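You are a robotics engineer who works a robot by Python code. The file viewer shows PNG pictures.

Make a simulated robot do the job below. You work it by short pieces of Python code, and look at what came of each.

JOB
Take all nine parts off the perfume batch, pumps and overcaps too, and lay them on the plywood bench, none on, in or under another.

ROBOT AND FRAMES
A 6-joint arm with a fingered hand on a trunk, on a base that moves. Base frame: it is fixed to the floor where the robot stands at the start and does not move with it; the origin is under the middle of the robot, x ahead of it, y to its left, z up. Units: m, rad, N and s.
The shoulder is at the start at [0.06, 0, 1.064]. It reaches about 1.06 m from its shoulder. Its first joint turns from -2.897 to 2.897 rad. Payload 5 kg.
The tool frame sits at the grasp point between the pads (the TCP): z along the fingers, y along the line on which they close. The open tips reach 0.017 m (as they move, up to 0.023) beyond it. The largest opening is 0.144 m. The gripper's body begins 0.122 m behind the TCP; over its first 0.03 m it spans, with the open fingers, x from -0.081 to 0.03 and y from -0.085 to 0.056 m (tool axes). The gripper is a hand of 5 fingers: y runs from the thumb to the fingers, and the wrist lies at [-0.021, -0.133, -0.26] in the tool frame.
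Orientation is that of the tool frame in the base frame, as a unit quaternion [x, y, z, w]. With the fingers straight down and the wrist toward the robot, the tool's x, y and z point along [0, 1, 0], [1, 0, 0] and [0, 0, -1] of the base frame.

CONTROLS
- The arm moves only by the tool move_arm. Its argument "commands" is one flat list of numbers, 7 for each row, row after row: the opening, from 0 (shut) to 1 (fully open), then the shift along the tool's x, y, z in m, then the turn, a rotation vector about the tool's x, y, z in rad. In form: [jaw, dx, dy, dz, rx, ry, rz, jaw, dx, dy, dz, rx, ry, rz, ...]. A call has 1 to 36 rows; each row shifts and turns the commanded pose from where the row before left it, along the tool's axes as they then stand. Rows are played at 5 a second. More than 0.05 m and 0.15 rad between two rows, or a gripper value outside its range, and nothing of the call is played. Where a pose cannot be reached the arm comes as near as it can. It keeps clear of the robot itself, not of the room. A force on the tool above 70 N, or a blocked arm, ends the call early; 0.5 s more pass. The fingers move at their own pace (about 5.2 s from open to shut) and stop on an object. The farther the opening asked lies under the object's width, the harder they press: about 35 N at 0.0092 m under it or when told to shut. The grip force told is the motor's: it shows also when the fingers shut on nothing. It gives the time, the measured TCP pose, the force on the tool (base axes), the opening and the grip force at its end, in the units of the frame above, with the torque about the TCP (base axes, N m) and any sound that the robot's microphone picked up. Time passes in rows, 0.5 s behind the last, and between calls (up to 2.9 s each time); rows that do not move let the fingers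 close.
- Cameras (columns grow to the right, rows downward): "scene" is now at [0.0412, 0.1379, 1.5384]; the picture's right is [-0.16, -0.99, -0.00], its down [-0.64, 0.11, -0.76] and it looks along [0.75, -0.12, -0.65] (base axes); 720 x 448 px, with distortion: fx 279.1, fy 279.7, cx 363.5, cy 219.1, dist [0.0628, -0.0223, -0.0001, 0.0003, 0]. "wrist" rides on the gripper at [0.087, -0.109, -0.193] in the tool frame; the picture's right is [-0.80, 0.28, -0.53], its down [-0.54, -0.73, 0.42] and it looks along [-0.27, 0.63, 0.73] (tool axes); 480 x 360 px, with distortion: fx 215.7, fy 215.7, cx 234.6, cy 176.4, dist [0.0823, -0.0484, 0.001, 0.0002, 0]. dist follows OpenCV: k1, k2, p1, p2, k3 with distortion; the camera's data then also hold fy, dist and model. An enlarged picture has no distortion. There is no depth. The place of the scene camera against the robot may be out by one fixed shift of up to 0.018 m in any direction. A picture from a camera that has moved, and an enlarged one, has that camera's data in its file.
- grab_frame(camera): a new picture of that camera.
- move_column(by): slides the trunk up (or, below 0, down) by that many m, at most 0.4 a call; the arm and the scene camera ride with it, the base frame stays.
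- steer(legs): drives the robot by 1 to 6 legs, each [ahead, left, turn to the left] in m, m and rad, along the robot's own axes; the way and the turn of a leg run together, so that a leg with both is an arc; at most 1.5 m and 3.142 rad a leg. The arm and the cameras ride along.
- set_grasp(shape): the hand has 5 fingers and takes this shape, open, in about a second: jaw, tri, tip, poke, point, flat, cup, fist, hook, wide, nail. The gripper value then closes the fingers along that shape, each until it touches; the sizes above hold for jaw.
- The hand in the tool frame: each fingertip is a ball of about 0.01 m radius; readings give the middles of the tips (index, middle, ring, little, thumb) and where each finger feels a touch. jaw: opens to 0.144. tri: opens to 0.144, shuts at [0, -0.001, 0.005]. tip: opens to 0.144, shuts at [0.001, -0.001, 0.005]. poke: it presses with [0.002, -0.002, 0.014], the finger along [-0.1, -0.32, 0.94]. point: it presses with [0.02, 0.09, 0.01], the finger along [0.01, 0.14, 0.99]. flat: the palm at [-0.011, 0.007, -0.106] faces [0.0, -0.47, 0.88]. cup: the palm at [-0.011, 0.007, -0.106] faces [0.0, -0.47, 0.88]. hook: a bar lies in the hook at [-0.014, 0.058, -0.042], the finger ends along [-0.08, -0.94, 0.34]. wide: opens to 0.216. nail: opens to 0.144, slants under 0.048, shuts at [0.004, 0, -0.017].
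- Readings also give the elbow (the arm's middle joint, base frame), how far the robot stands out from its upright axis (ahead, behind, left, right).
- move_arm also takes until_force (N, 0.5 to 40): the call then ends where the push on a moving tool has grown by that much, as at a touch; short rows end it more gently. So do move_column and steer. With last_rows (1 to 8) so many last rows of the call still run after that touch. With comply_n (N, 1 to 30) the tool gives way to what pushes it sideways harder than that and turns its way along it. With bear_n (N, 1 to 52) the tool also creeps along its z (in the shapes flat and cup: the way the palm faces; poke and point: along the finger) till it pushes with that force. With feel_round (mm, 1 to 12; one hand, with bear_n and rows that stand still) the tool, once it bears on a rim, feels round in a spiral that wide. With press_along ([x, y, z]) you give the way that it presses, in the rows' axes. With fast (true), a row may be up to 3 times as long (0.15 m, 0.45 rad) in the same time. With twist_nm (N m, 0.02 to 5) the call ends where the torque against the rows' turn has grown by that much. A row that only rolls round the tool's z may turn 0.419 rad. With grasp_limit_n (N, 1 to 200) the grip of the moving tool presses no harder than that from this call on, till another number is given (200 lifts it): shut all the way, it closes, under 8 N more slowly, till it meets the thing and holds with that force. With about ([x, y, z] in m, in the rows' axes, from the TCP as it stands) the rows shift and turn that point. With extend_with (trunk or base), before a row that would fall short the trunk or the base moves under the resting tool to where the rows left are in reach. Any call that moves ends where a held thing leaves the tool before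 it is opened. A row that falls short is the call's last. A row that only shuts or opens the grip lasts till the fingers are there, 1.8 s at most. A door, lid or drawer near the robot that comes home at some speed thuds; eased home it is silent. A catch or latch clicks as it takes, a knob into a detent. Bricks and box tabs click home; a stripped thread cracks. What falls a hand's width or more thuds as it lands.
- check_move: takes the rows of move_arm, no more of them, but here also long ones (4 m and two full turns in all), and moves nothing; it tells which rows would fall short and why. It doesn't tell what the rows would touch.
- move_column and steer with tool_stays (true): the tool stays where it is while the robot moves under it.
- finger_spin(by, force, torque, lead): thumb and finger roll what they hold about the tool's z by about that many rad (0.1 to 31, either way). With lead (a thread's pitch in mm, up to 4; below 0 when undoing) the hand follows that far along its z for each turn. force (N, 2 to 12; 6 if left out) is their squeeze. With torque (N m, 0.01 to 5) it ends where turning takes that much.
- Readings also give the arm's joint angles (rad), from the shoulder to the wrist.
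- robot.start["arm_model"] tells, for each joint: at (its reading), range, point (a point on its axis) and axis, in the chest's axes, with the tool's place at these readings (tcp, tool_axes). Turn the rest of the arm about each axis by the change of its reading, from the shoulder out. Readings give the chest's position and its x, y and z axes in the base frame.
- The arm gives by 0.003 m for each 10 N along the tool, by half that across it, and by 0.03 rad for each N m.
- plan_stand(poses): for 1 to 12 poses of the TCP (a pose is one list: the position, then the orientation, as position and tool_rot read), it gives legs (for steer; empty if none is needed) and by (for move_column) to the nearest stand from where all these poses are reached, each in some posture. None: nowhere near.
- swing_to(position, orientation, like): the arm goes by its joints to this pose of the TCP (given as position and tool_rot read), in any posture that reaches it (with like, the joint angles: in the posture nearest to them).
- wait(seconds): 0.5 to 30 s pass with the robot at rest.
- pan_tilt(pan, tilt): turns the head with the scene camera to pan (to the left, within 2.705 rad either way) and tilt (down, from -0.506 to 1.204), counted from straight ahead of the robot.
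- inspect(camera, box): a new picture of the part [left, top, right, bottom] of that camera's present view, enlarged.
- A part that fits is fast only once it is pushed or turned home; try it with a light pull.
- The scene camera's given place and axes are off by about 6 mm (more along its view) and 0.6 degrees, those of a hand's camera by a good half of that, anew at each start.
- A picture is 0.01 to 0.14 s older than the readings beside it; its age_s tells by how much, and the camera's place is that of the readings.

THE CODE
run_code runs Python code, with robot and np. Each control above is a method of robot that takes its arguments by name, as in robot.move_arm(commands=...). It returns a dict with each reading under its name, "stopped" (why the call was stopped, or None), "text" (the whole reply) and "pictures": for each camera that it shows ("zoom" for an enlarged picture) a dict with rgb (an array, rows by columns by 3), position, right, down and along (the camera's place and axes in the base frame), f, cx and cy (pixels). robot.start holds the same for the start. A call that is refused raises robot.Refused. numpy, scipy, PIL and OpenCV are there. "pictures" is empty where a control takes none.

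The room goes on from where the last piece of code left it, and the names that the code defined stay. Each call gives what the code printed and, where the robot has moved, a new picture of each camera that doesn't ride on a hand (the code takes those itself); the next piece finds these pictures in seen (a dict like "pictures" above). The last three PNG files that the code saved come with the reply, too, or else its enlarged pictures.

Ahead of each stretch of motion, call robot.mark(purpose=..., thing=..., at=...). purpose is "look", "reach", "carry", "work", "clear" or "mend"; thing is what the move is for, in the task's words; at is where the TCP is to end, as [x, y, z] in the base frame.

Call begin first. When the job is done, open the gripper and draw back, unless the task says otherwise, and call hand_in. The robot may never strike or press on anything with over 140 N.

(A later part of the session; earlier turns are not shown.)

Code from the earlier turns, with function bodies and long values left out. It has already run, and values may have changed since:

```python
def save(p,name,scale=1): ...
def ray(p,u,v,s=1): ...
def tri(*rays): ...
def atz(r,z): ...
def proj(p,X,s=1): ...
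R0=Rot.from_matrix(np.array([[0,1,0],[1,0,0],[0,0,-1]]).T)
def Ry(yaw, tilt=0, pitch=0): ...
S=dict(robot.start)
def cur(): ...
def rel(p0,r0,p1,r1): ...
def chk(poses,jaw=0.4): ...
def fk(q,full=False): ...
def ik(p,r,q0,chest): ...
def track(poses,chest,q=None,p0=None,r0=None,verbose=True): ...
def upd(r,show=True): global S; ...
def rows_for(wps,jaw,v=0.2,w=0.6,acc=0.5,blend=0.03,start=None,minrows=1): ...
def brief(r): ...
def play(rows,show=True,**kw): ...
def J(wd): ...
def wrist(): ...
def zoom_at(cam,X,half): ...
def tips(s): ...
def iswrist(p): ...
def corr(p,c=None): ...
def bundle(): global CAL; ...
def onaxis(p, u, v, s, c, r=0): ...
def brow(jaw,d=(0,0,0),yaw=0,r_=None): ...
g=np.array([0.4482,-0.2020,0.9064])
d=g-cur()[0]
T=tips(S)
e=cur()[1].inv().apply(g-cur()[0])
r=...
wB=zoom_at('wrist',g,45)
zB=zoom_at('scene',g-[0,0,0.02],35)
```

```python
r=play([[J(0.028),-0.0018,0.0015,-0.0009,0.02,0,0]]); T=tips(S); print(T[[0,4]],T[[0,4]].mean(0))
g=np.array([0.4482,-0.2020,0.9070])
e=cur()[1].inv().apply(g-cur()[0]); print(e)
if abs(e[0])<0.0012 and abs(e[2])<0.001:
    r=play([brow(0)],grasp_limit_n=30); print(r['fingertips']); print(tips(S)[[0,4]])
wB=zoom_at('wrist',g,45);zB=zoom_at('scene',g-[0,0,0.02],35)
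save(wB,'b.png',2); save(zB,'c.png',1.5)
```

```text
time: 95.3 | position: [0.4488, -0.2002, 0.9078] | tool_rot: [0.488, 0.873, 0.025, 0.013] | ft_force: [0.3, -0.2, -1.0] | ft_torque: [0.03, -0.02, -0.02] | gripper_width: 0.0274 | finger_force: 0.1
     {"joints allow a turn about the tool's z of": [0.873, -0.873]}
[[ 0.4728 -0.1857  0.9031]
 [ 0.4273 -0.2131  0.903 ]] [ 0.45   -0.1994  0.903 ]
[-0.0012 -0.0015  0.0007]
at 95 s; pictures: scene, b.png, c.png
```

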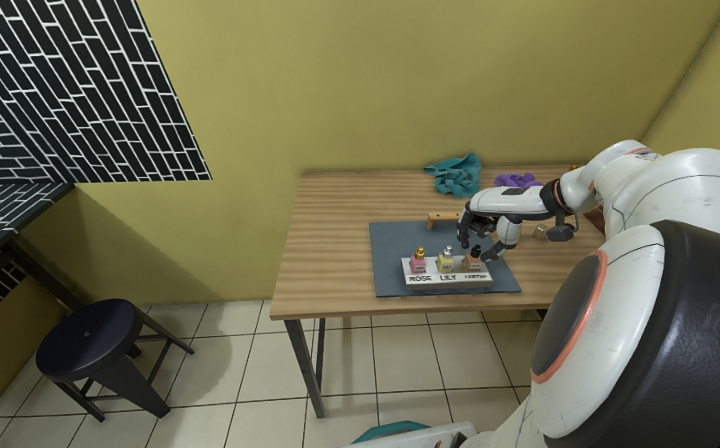

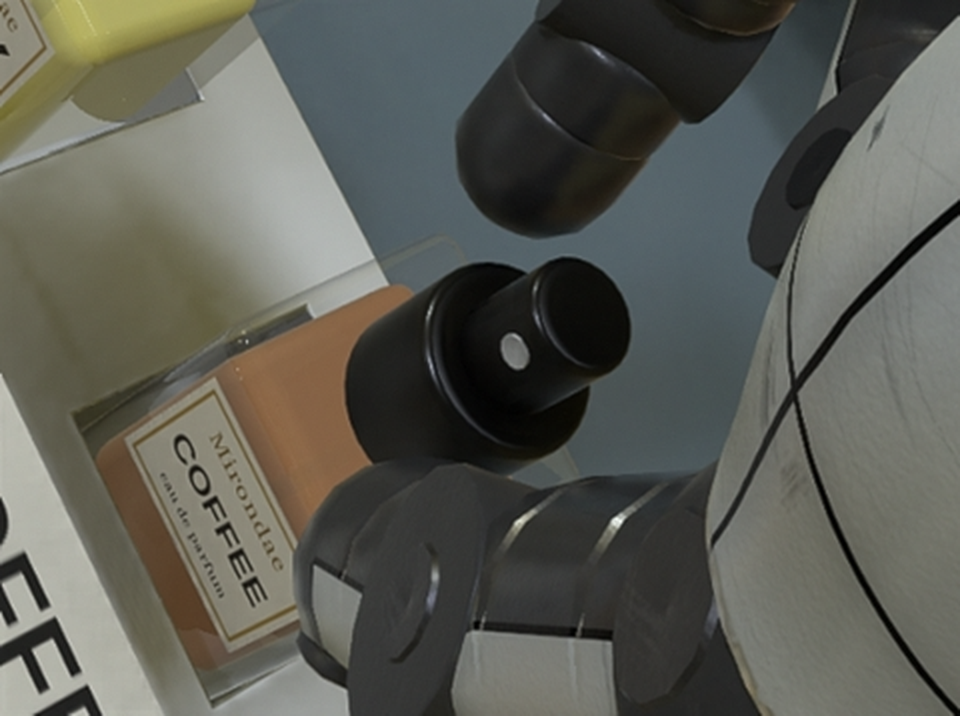

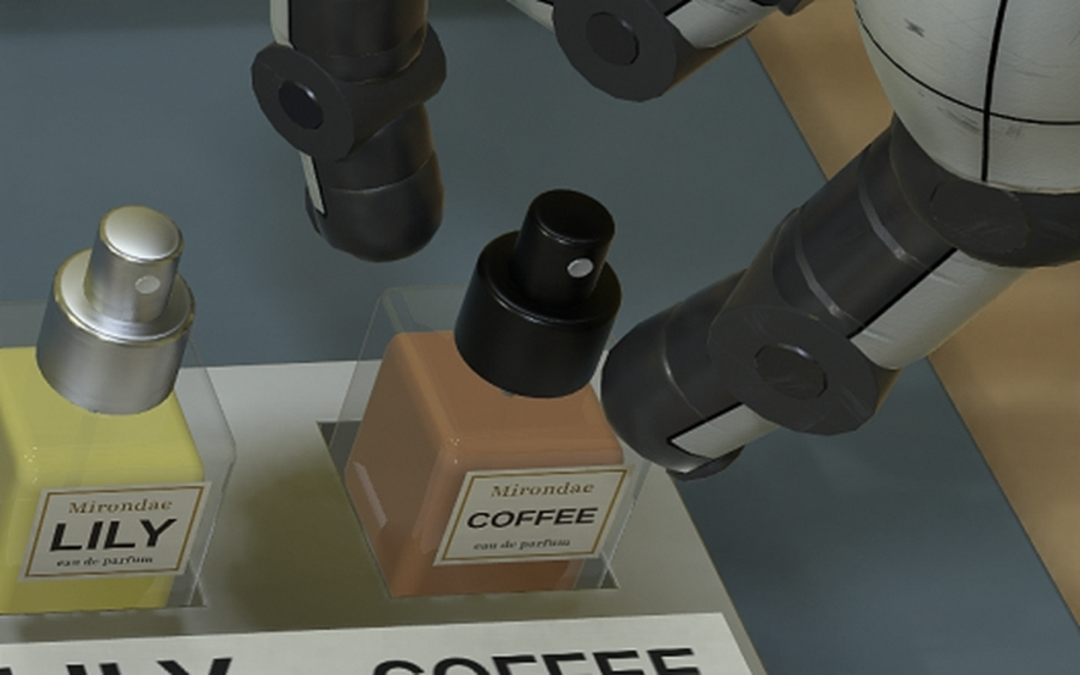

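```python
r=play([[0,-0.0006,-0.001,0.0005,0,0,0],[0,0,0,0,0,0,0]],grasp_limit_n=30); print(r['fingertips']); print(tips(S)[[0,4]])
wB=zoom_at('wrist',g,45);zB=zoom_at('scene',g-[0,0,0.02],35)
save(wB,'b.png',2); save(zB,'c.png',1.5)
```

```text
time: 96.2 | position: [0.4478, -0.2034, 0.9061] | tool_rot: [0.488, 0.872, 0.025, 0.014] | ft_force: [-0.3, -0.1, -0.5] | ft_torque: [-0.01, 0.03, 0.0] | gripper_width: 0.0122 | finger_force: 30.5
     {'touch': [[0.0004, 0.0103, 0.0047], None, None, None, [0.0003, -0.0119, 0.0057]], "joints allow a turn about the tool's z of": [0.873, -0.873]}
[[0.0015, 0.0179, 0.0067], [-0.0123, -0.0054, -0.0673], [-0.0355, -0.0093, -0.0788], [-0.0505, -0.01, -0.0873], [0.0006, -0.019, 0.0052]]
[[ 0.4626 -0.1926  0.9004]
 [ 0.4316 -0.2127  0.8998]]
at 96 s; pictures: scene, b.png, c.png
```

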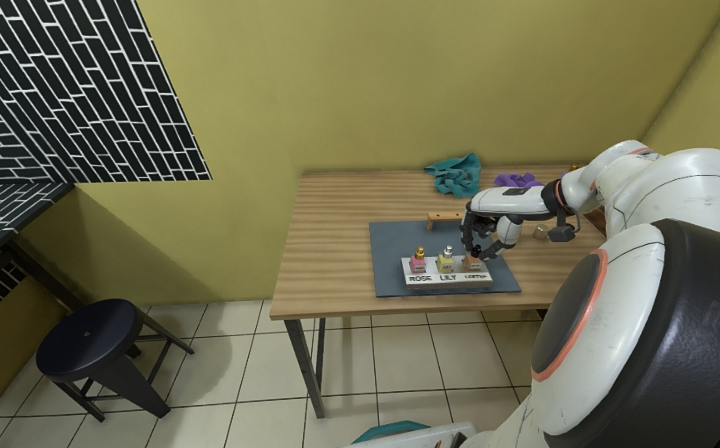

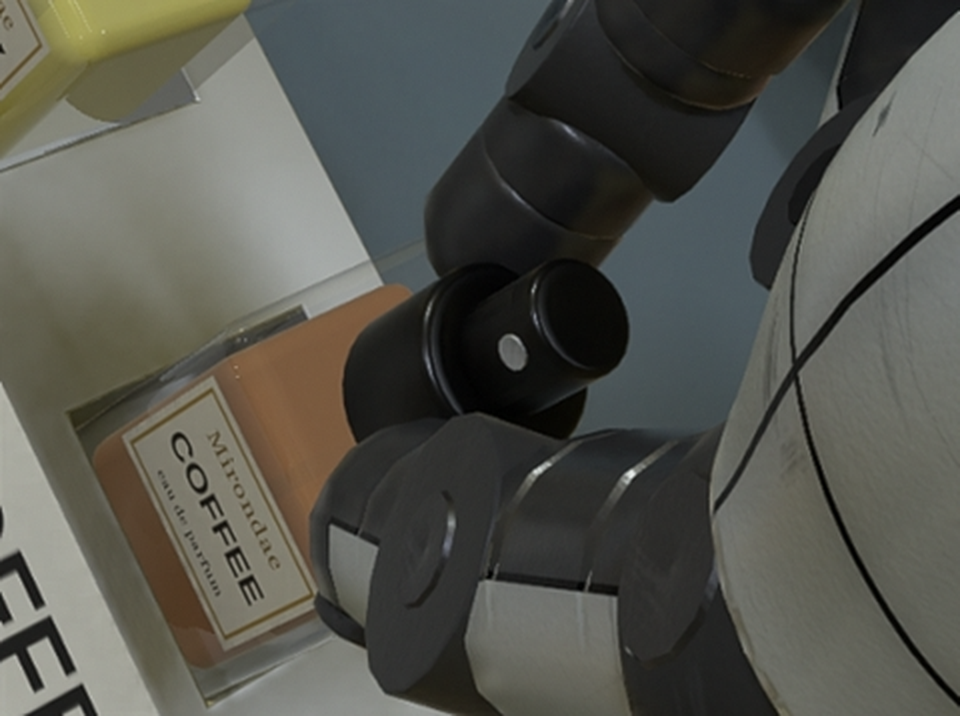

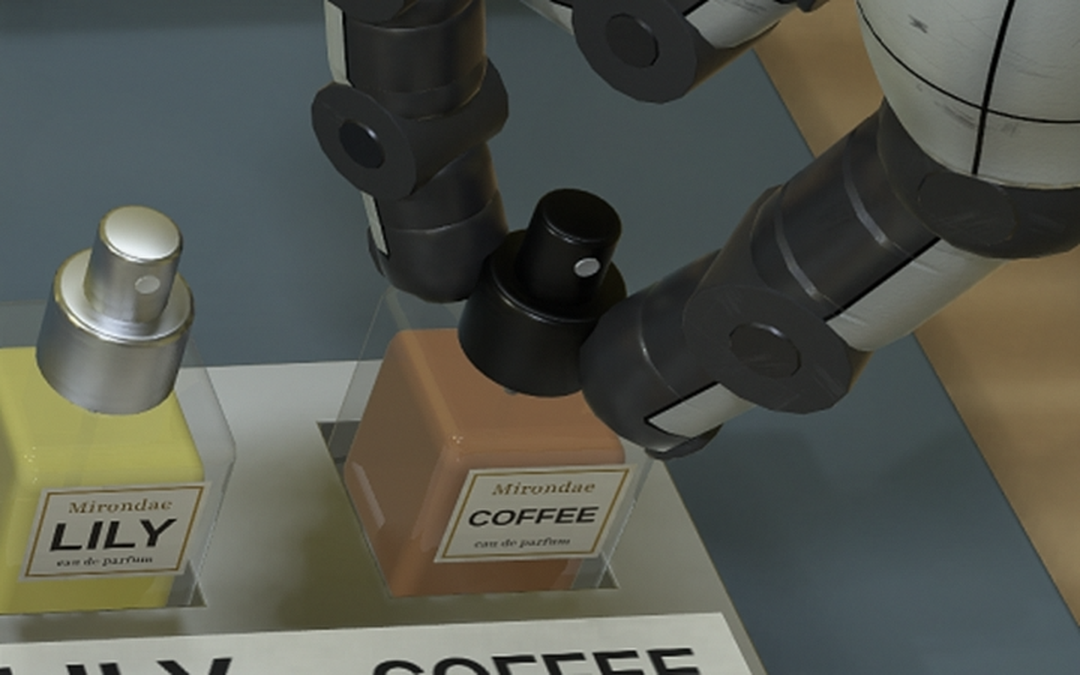

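```python
robot.mark(purpose='work',thing='pump of the COFFEE bottle',at=[0.44,-0.208,0.914])
G0=cur()
r=play([[0,0,-0.0015,-0.0002,-0.018,0,0]]*10,until_force=8); print(r['fingertips']); print((cur()[1]*R0.inv()).as_euler('ZYX'))
wB=zoom_at('wrist',g,45);zB=zoom_at('scene',g-[0,0,0.02],35)
save(wB,'b.png',2); save(zB,'c.png',1.5)
```

```text
time: 99.0 | position: [0.4385, -0.2083, 0.9085] | tool_rot: [0.487, 0.866, 0.097, 0.052] | ft_force: [4.7, 0.8, 1.1] | ft_torque: [0.01, 0.08, -0.13] | gripper_width: 0.0141 | finger_force: 30.0
     {'stopped': "stopped in row 10: the force on the tool changed by as much as was asked; the commanded pose now lies on the row's line, as far along as the tool got", 'touch': [[0.0023, 0.0121, 0.0043], None, None, None, [0.0003, -0.0098, 0.0059]], "joints allow a turn about the tool's z of": [0.873, -0.698], 'stopped in row 10': "the force on the tool changed by as much as was asked; the commanded pose now lies on the row's line, as far along as the tool got"}
[[0.0018, 0.0184, 0.0063], [-0.0116, -0.0026, -0.0842], [-0.0362, -0.0059, -0.0935], [-0.0529, -0.0081, -0.0998], [-0.0008, -0.0167, 0.0032]]
[ 0.5457 -0.2206  0.0045]
at 99 s; pictures: scene, b.png, c.png
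```

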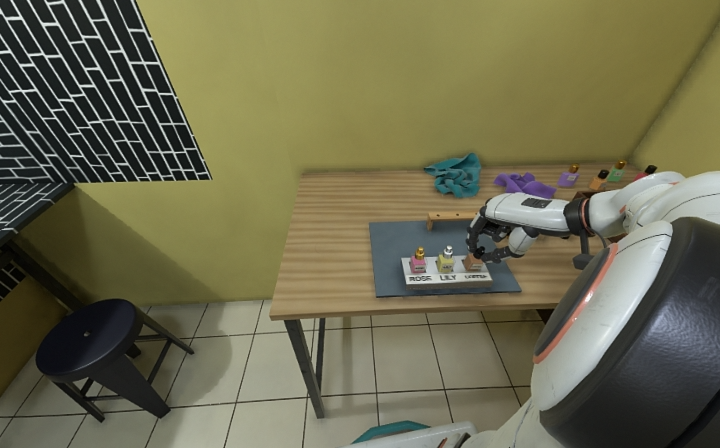

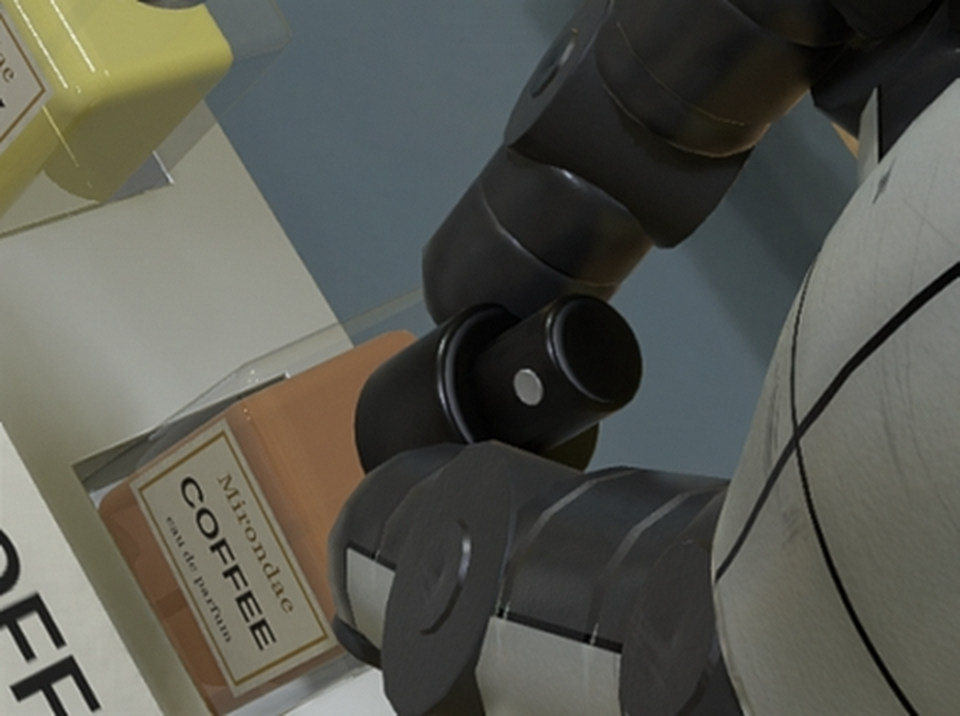

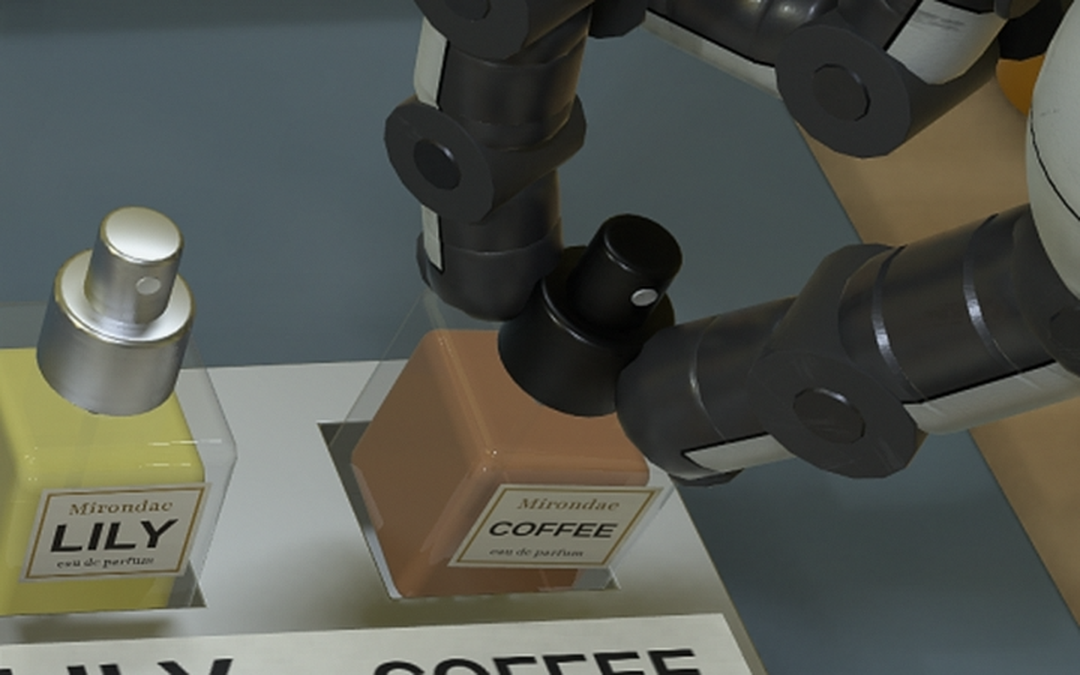

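```python
u=np.array([-np.cos(0.55),-np.sin(0.55),0])
r=play([brow(0,u*0.0015+[0,0,0.0008])]*2+[brow(0,u*0.001+[0,0,0.0015])]*3,until_force=20); print(r['fingertips'])
wB=zoom_at('wrist',g,45);zB=zoom_at('scene',g-[0,0,0.02],35)
save(wB,'b.png',2); save(zB,'c.png',1.5)
```

```text
time: 100.5 | position: [0.4346, -0.2089, 0.9088] | tool_rot: [0.484, 0.868, 0.098, 0.051] | ft_force: [7.5, 4.1, -7.6] | ft_torque: [0.04, -0.04, -0.09] | gripper_width: 0.014 | finger_force: 30.0
     {'touch': [[0.0026, 0.0126, 0.0067], None, None, None, [-0.0008, -0.0079, 0.0042]], "joints allow a turn about the tool's z of": [0.873, -0.698]}
[[0.0018, 0.0184, 0.0063], [-0.0116, -0.0026, -0.0842], [-0.0362, -0.0059, -0.0935], [-0.0529, -0.0081, -0.0998], [0.0008, -0.0163, 0.0031]]
at 101 s; pictures: scene, b.png, c.png
```

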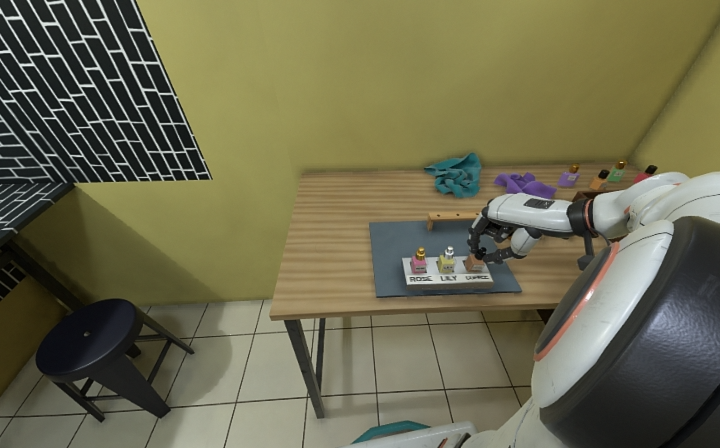

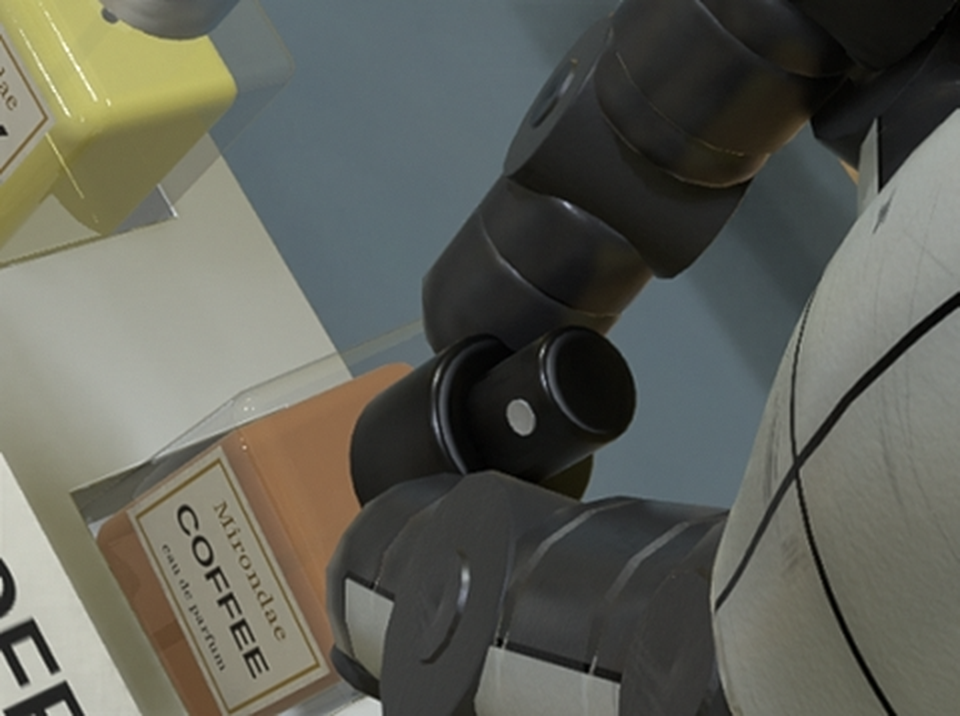

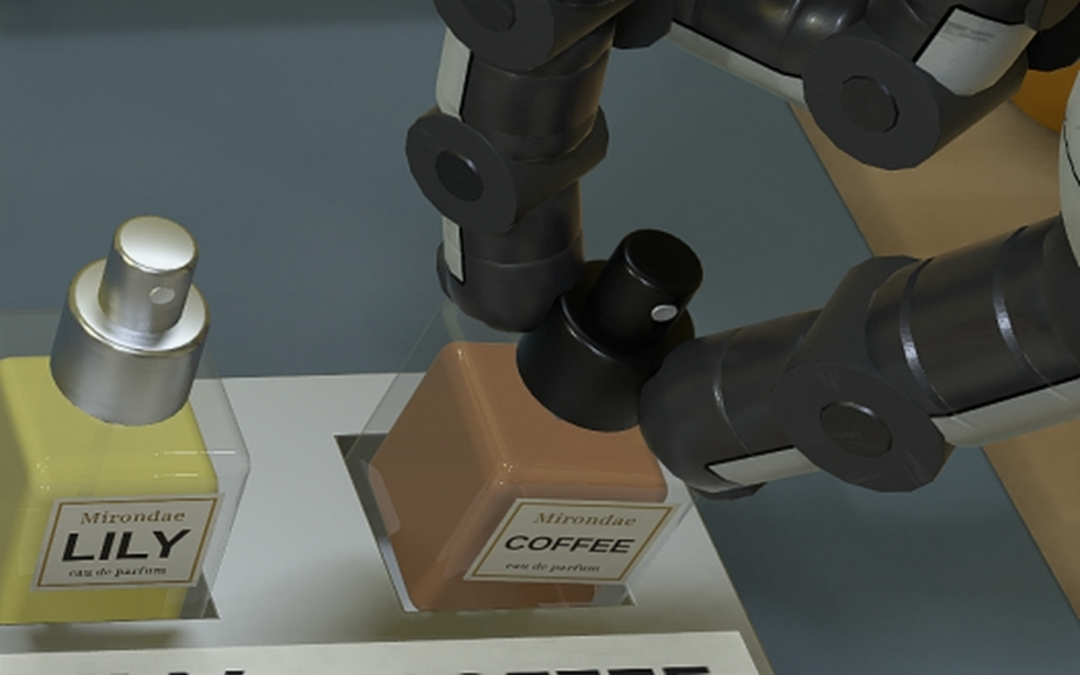

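```python
r=play([[0,0,0,0,-0.03,0,0]]*5,twist_nm=0.8); print(r['fingertips']); print((cur()[1]*R0.inv()).as_euler('ZYX'))
def tw(): 
    r_=cur()[1]; print('tool F',r_.inv().apply(S['ft_force']).round(1),'tool T',r_.inv().apply(S['ft_torque']).round(2))
tw()
wB=zoom_at('wrist',cur()[0],45);zB=zoom_at('scene',g-[0,0,0.02],35)
save(wB,'b.png',2); save(zB,'c.png',1.5)
```

```text
time: 102.0 | position: [0.4315, -0.2119, 0.9103] | tool_rot: [0.48, 0.859, 0.158, 0.085] | ft_force: [1.3, 3.9, -1.6] | ft_torque: [-0.15, 0.27, -0.01] | gripper_width: 0.0129 | finger_force: 30.0
     {'touch': [[0.0004, 0.0123, 0.0057], None, None, None, [0.001, -0.0123, 0.0079]], "joints allow a turn about the tool's z of": [0.873, -0.524]}
[[0.0022, 0.0199, 0.008], [-0.0116, -0.0026, -0.0842], [-0.0362, -0.0059, -0.0935], [-0.0529, -0.0081, -0.0998], [0.0008, -0.0163, 0.0031]]
[ 0.5506 -0.3606  0.006 ]
tool F [2.6 2.4 2.6] tool T [0.31 0.01 0.02]
at 102 s; pictures: scene, b.png, c.png
```

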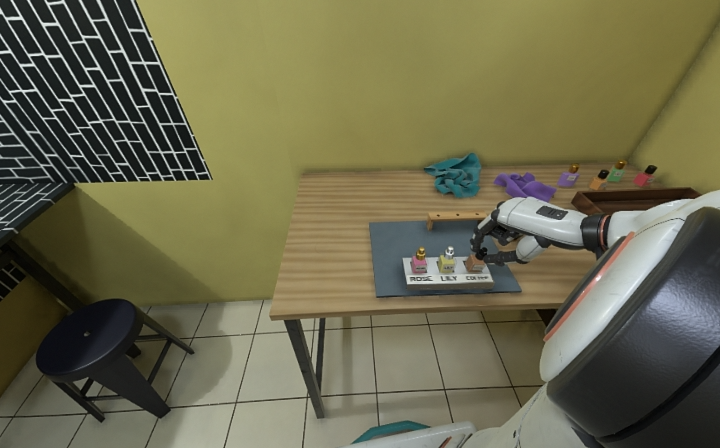

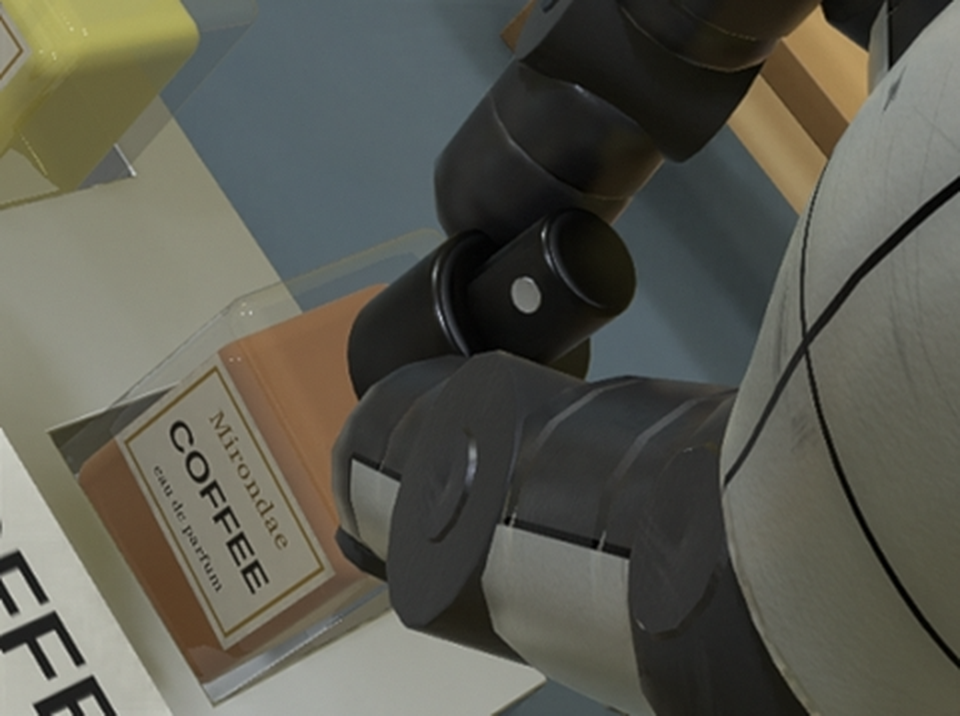

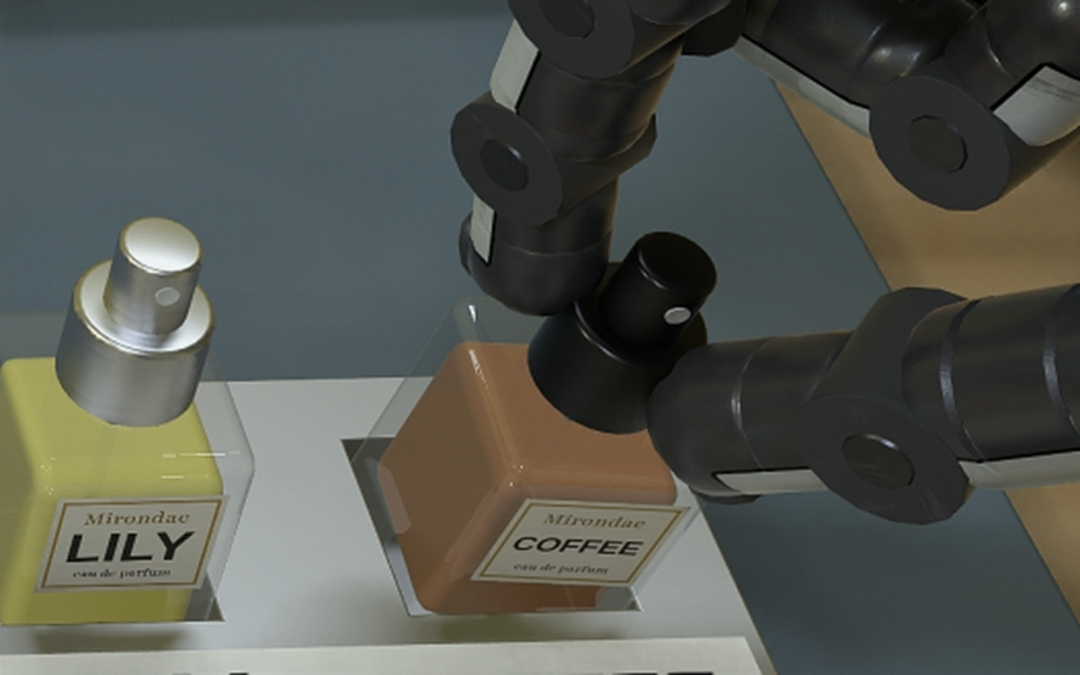

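```python
r=play([[0,0,0.0004,0.0002,-0.03,0,0]]*4,twist_nm=0.6); print(r['fingertips']); print((cur()[1]*R0.inv()).as_euler('ZYX'))
tw()
wB=zoom_at('wrist',cur()[0],45);zB=zoom_at('scene',g-[0,0,0.02],35)
save(wB,'b.png',2); save(zB,'c.png',1.5)
```

```text
time: 103.0 | position: [0.4337, -0.2102, 0.9129] | tool_rot: [0.473, 0.847, 0.211, 0.118] | ft_force: [-1.0, 1.4, 1.8] | ft_torque: [-0.07, 0.1, -0.02] | gripper_width: 0.0124 | finger_force: 30.3
     {'touch': [[0.0, 0.0099, 0.006], None, None, None, [-0.0001, -0.0094, 0.0058]], "joints allow a turn about the tool's z of": [1.047, -0.349]}
[[0.0024, 0.0154, 0.0058], [-0.0116, -0.0026, -0.0842], [-0.0362, -0.0059, -0.0935], [-0.0529, -0.0081, -0.0998], [0.002, -0.0154, 0.0037]]
[ 0.5523 -0.4884 -0.0003]
tool F [ 1.7  0.7 -1.6] tool T [ 0.12 -0.02  0.01]
at 103 s; pictures: scene, b.png, c.png
```

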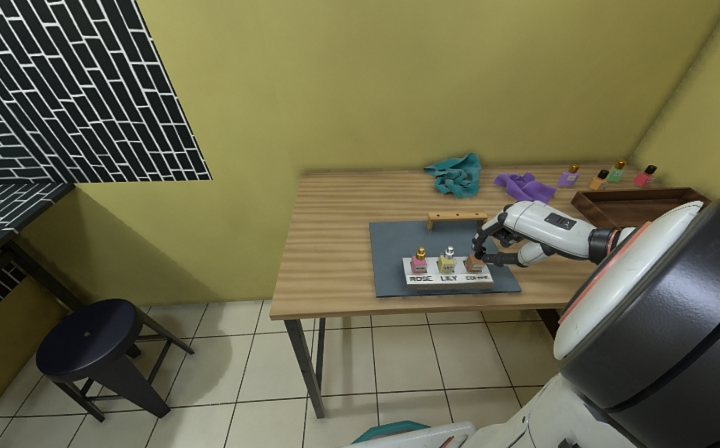

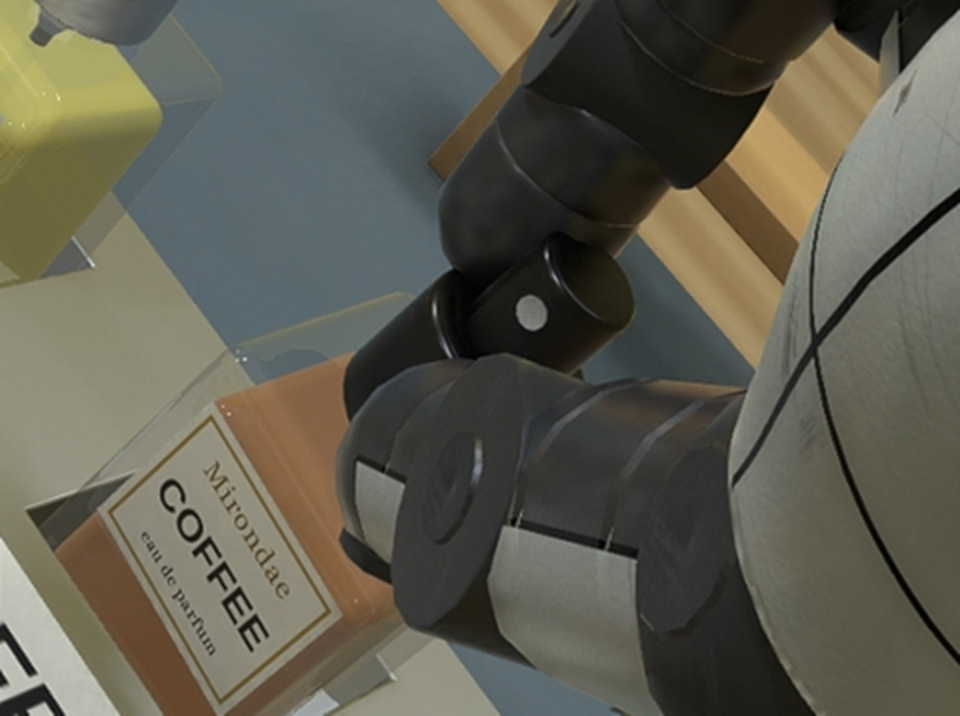

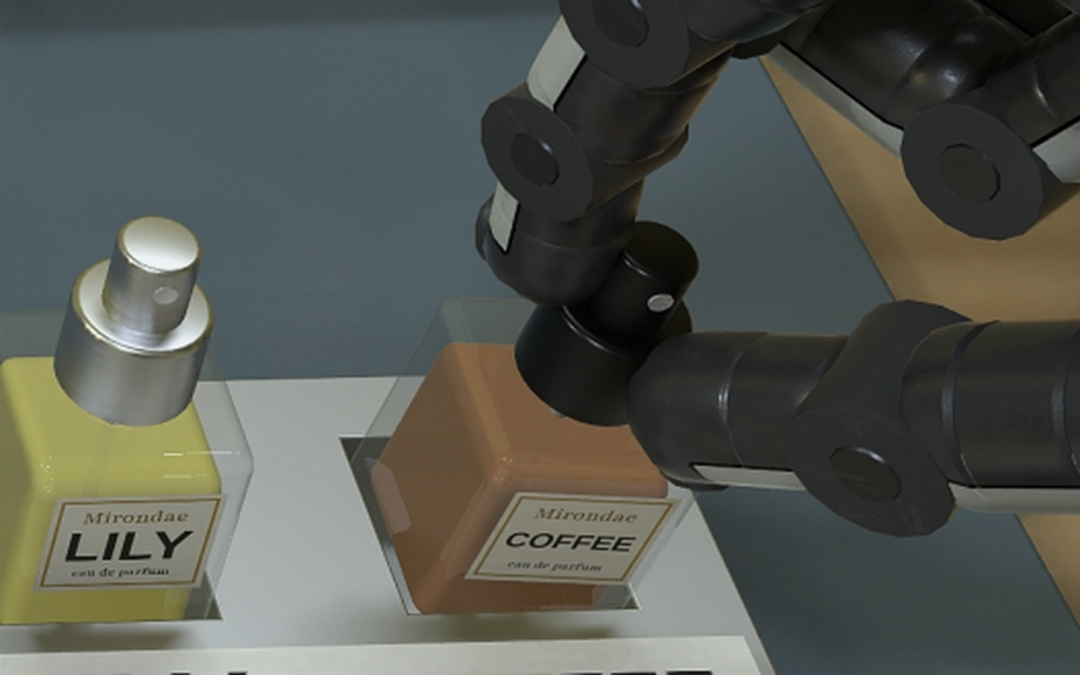

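```python
g=np.array([0.4452,-0.2042,0.9095])
robot.mark(purpose='mend',thing='pump of the COFFEE bottle',at=[float(x) for x in g])
YD=0.65
r=play(rows_for([(g,Ry(YD,0,-0.01))],J(0.028),v=0.06,w=0.35)); T=tips(S); print(r['fingertips']);print(T[[0,4]],T[[0,4]].mean(0)); print((cur()[1]*R0.inv()).as_euler('ZYX'))
wB=zoom_at('wrist',g,45);zB=zoom_at('scene',[0.45,-0.14,0.87],55)
save(wB,'b.png',2); save(zB,'c.png',1.5)
```

```text
time: 105.1 | position: [0.4453, -0.2047, 0.9092] | tool_rot: [0.444, 0.896, 0.005, 0.001] | ft_force: [0.1, 0.2, -0.2] | ft_torque: [-0.01, 0.01, -0.02] | gripper_width: 0.0291 | finger_force: 0.0
     {"joints allow a turn about the tool's z of": [1.047, -0.873]}
[[0.0003, 0.024, 0.0059], [-0.0128, -0.0065, -0.0675], [-0.0365, -0.0102, -0.0796], [-0.0526, -0.013, -0.0878], [0.0003, -0.0267, 0.0041]]
[[ 0.4643 -0.1899  0.9035]
 [ 0.4239 -0.2206  0.9048]] [ 0.4441 -0.2052  0.9042]
[ 0.6506 -0.0098  0.0026]
at 105 s; pictures: scene, b.png, c.png
```

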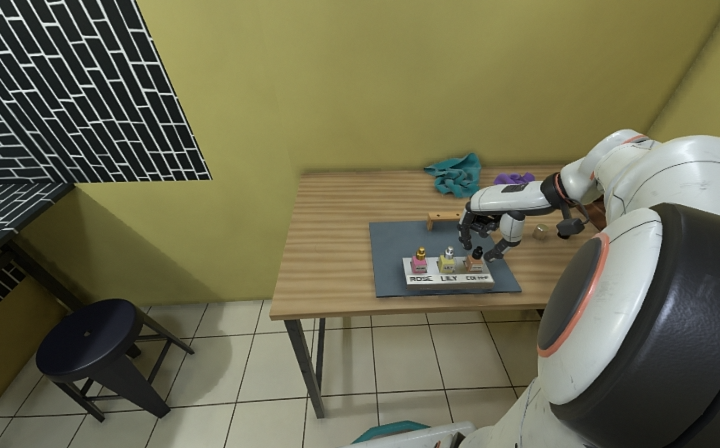

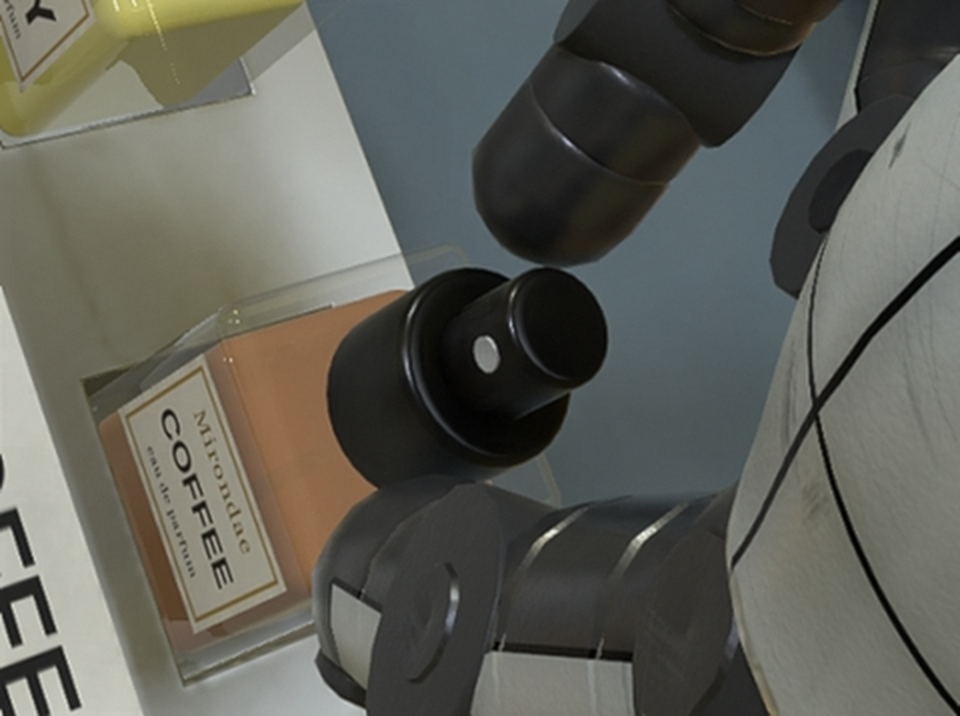

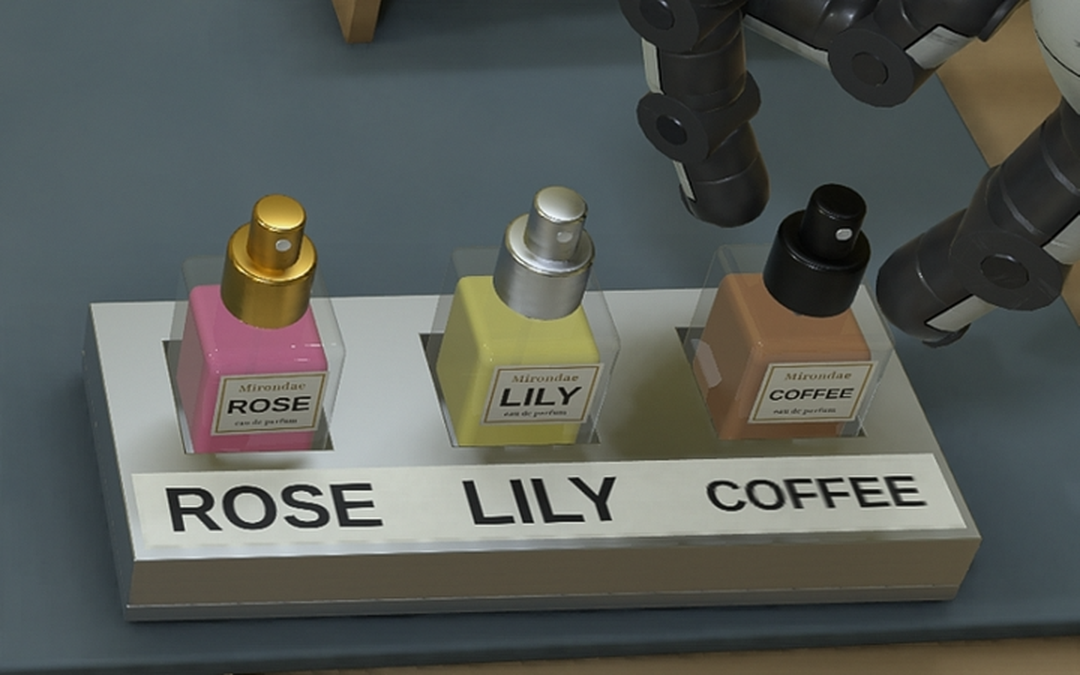

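```python
a=atz(ray(corr(wB),558,328,2),0.9178); b=atz(ray(corr(zB),840,203,1.5),0.9178); print(a,b,tri(ray(corr(wB),558,328,2),ray(corr(zB),840,203,1.5)))
print(cur()[1].inv().apply(np.array([a,b])-cur()[0]))
print(atz(ray(corr(zB),560,205,1.5),0.9178),atz(ray(corr(zB),279,213,1.5),0.9178))
e=atz(ray(corr(zB),982,537,1.5),0.852)-atz(ray(corr(zB),132,560,1.5),0.852); print(np.arctan2(e[0],-e[1]))
```

```text
[ 0.4416 -0.2054  0.9178] [ 0.4423 -0.203   0.9178] (array([ 0.4449, -0.2054,  0.9143]), [0.00034605876236827224, 0.00034605876236818654])
[[ 0.0017 -0.0033 -0.0086]
 [ 0.0031 -0.0013 -0.0086]]
[ 0.4528 -0.139   0.9178] [ 0.4614 -0.074   0.9178]
-0.13734181127024467
at 105 s; pictures: none, as the robot has not moved
```

```python
r=play([[J(0.0195),0.0003,-0.0013,0,0,0,0],[J(0.0195),0,0,0,0,0,0],[J(0.0195),0,0,0,0,0,0]]+[[J(0.0195),0,0,0.001,0,0,0]]*9,until_force=3); T=tips(S); print(r['fingertips']);print(T[[0,4]],T[[0,4]].mean(0))
wB=zoom_at('wrist',cur()[0],45);zB=zoom_at('scene',g-[0,0,0.02],35)
save(wB,'b.png',2); save(zB,'c.png',1.5)
```

```text
time: 106.6 | position: [0.4398, -0.2027, 0.9104] | tool_rot: [0.443, 0.896, 0.009, 0.0] | ft_force: [-12.7, 4.9, 2.1] | ft_torque: [0.03, 0.01, 0.01] | gripper_width: 0.0149 | finger_force: 26.7
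     {'stopped': "stopped in row 5: the force on the tool changed by as much as was asked; the commanded pose now lies on the row's line, as far along as the tool got", "joints allow a turn about the tool's z of": [1.047, -0.873], 'stopped in row 5': "the force on the tool changed by as much as was asked; the commanded pose now lies on the row's line, as far along as the tool got"}
[[0.0059, 0.0041, -0.0004], [-0.0115, -0.0045, -0.0811], [-0.035, -0.0071, -0.0906], [-0.0524, -0.0081, -0.0976], [-0.0023, -0.0098, 0.0009]]
[[ 0.4395 -0.1955  0.9109]
 [ 0.4334 -0.2105  0.9093]] [ 0.4364 -0.203   0.9101]
at 107 s; pictures: scene, b.png, c.png
```

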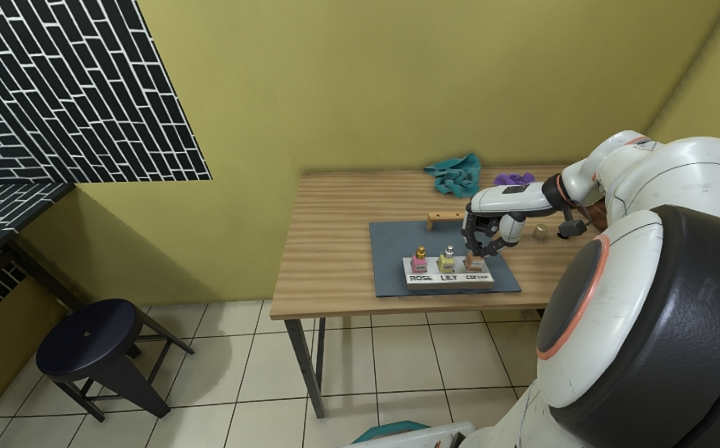

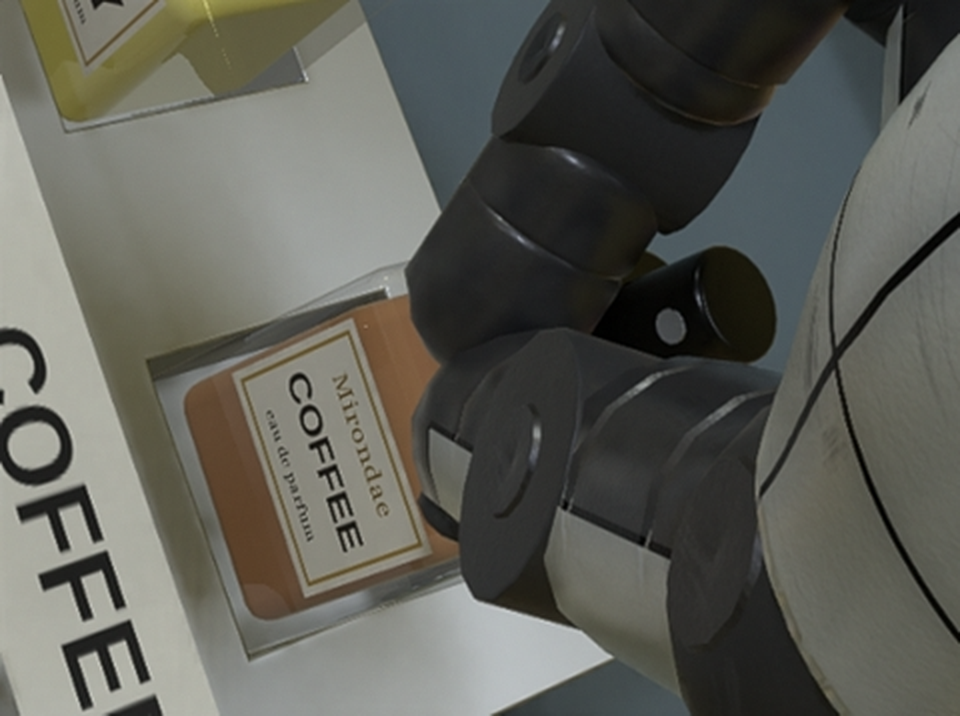

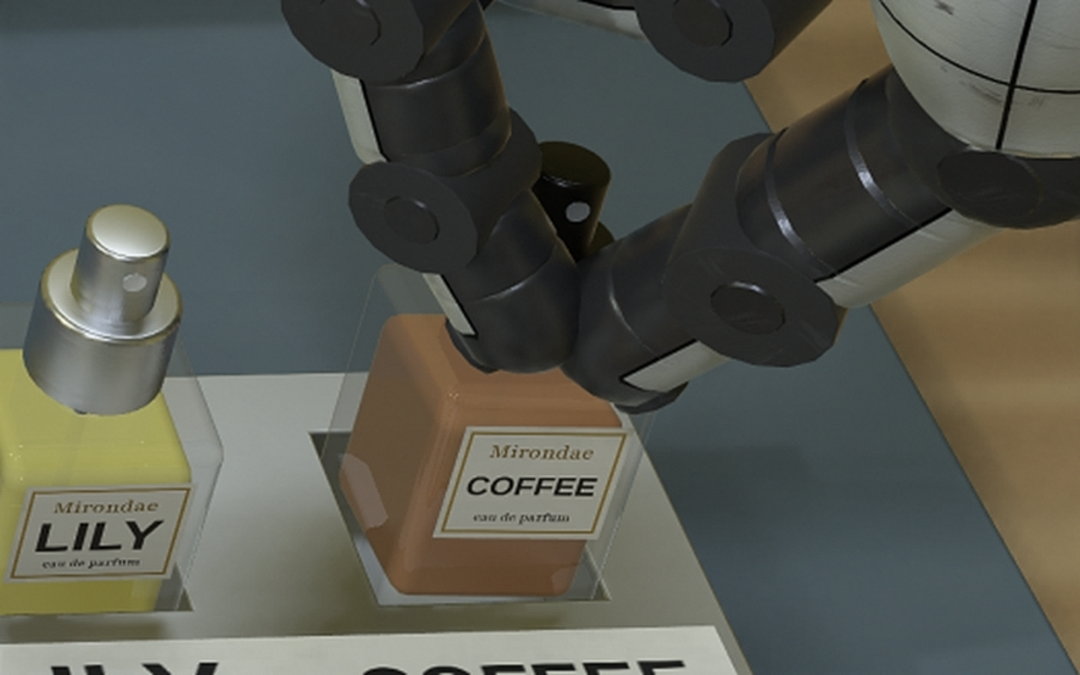

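```python
robot.mark(purpose='mend',thing='COFFEE bottle',at=list(S['position']))
r=play([[J(0.028),0,0,0,0,0,0]]); T=tips(S); print(r['fingertips']);print(T[[0,4]],T[[0,4]].mean(0))
wB=zoom_at('wrist',g,45);zB=zoom_at('scene',[0.45,-0.14,0.87],55)
save(wB,'b.png',2); save(zB,'c.png',1.5)
```

```text
time: 108.3 | position: [0.4413, -0.2037, 0.9082] | tool_rot: [0.444, 0.896, 0.009, -0.001] | ft_force: [0.3, 0.1, -0.2] | ft_torque: [-0.03, 0.02, -0.02] | gripper_width: 0.0326 | finger_force: 0.0
     {'mean force': [-5.7, 3.02, 1.21], "joints allow a turn about the tool's z of": [1.047, -0.873]}
[[-0.0001, 0.0265, 0.0058], [-0.0127, -0.006, -0.0671], [-0.0348, -0.0098, -0.0794], [-0.0516, -0.0112, -0.0883], [0.0002, -0.0262, 0.004]]
[[ 0.4625 -0.1876  0.9028]
 [ 0.4204 -0.2193  0.9038]] [ 0.4414 -0.2035  0.9033]
at 108 s; pictures: scene, b.png, c.png
```

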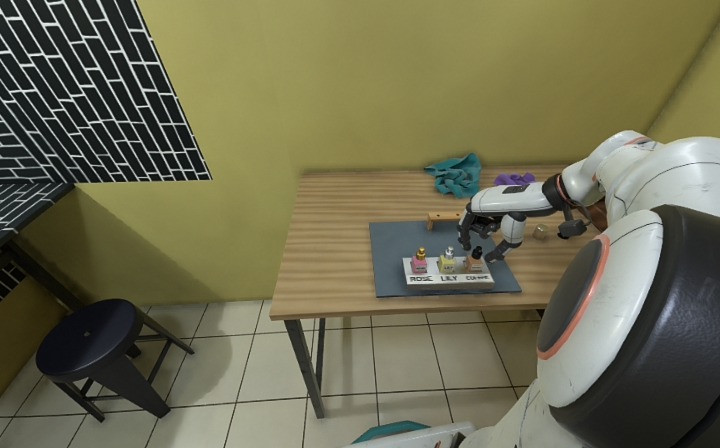

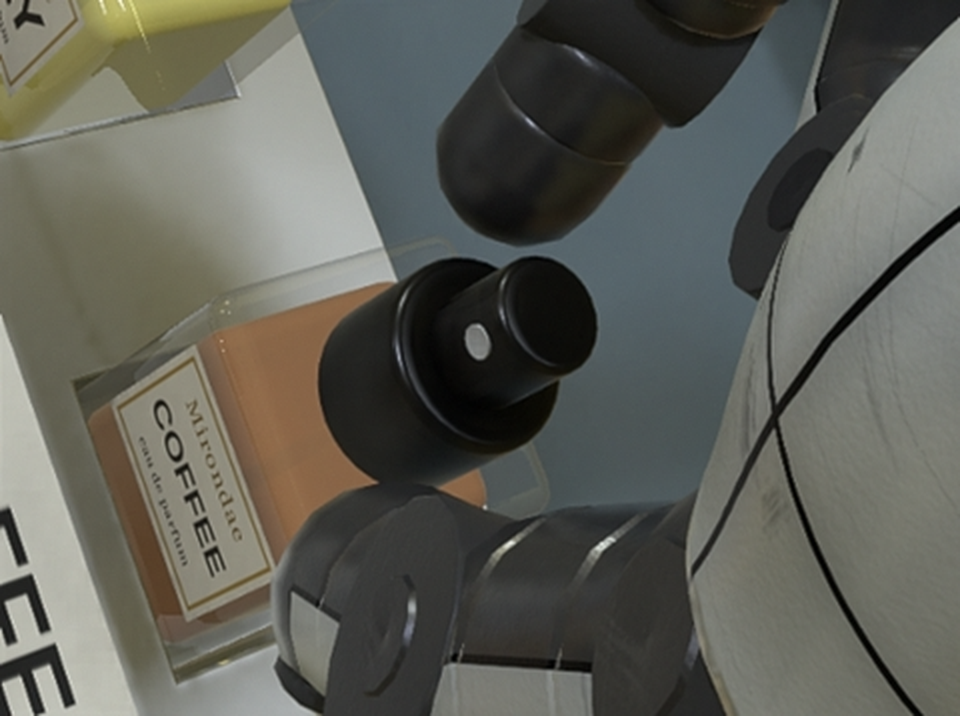

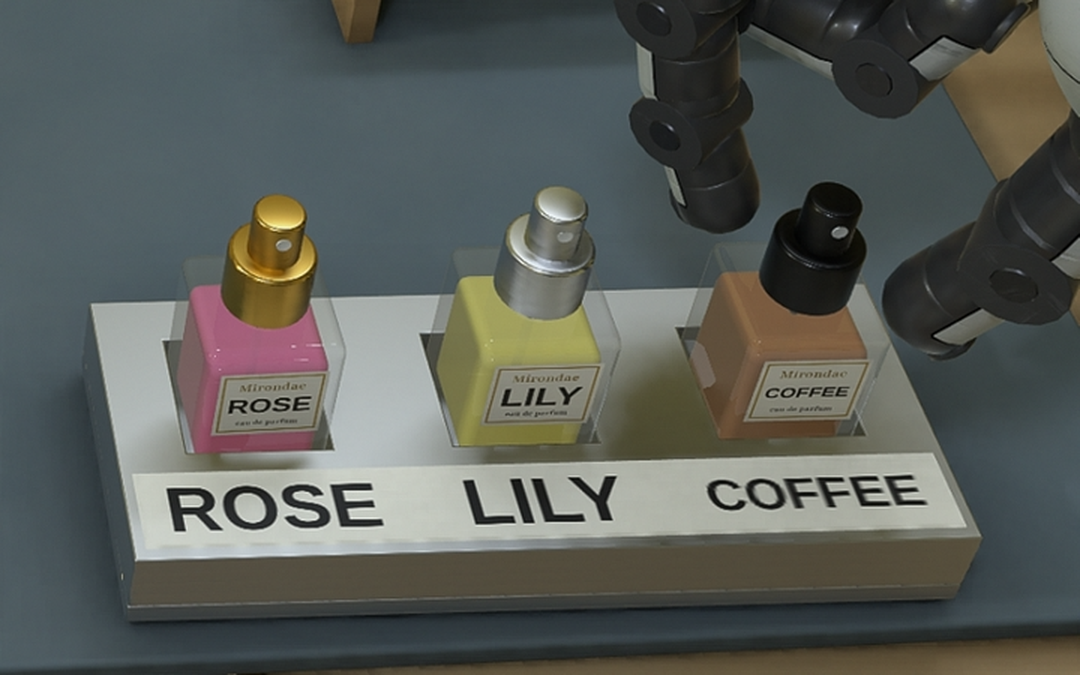

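```python
a=atz(ray(corr(wB),547,317,2),0.9178)+[0.0014,-0.0008,0]; b=atz(ray(corr(zB),836,201,1.5),0.9178)+[-0.0005,-0.0017,0]; print(a,b)
pc=(a+b)/2
g=np.r_[pc[:2],0.9056]-Ry(YD).apply([0.0008,-0.0007,0]); print(g)
robot.mark(purpose='mend',thing='pump of the COFFEE bottle',at=[float(x) for x in g])
e=cur()[1].inv().apply(g-cur()[0]); print(e)
r=play([[J(0.028),e[0]*0.7,e[1]*0.7,e[2]*0.85,0,0,0]]); T=tips(S); print(T[[0,4]],T[[0,4]].mean(0))
e=cur()[1].inv().apply(g-cur()[0]); print(e); print((cur()[1]*R0.inv()).as_euler('ZYX'))
```

```text
[ 0.4419 -0.2042  0.9178] [ 0.4428 -0.2042  0.9178]
[ 0.4434 -0.2044  0.9056]
[-0.0019  0.0012  0.0026]
time: 109.0 | position: [0.4457, -0.2054, 0.9074] | tool_rot: [0.445, 0.896, 0.005, 0.001] | ft_force: [0.4, 0.3, 0.0] | ft_torque: [0.01, -0.05, -0.03] | gripper_width: 0.031 | finger_force: 0.1
     {"joints allow a turn about the tool's z of": [1.047, -0.873]}
[[ 0.4669 -0.1887  0.9017]
 [ 0.4247 -0.221   0.9031]] [ 0.4458 -0.2049  0.9024]
[ 0.0022 -0.0013  0.0018]
[ 0.6489 -0.0098  0.0027]
at 109 s; pictures: scene
```

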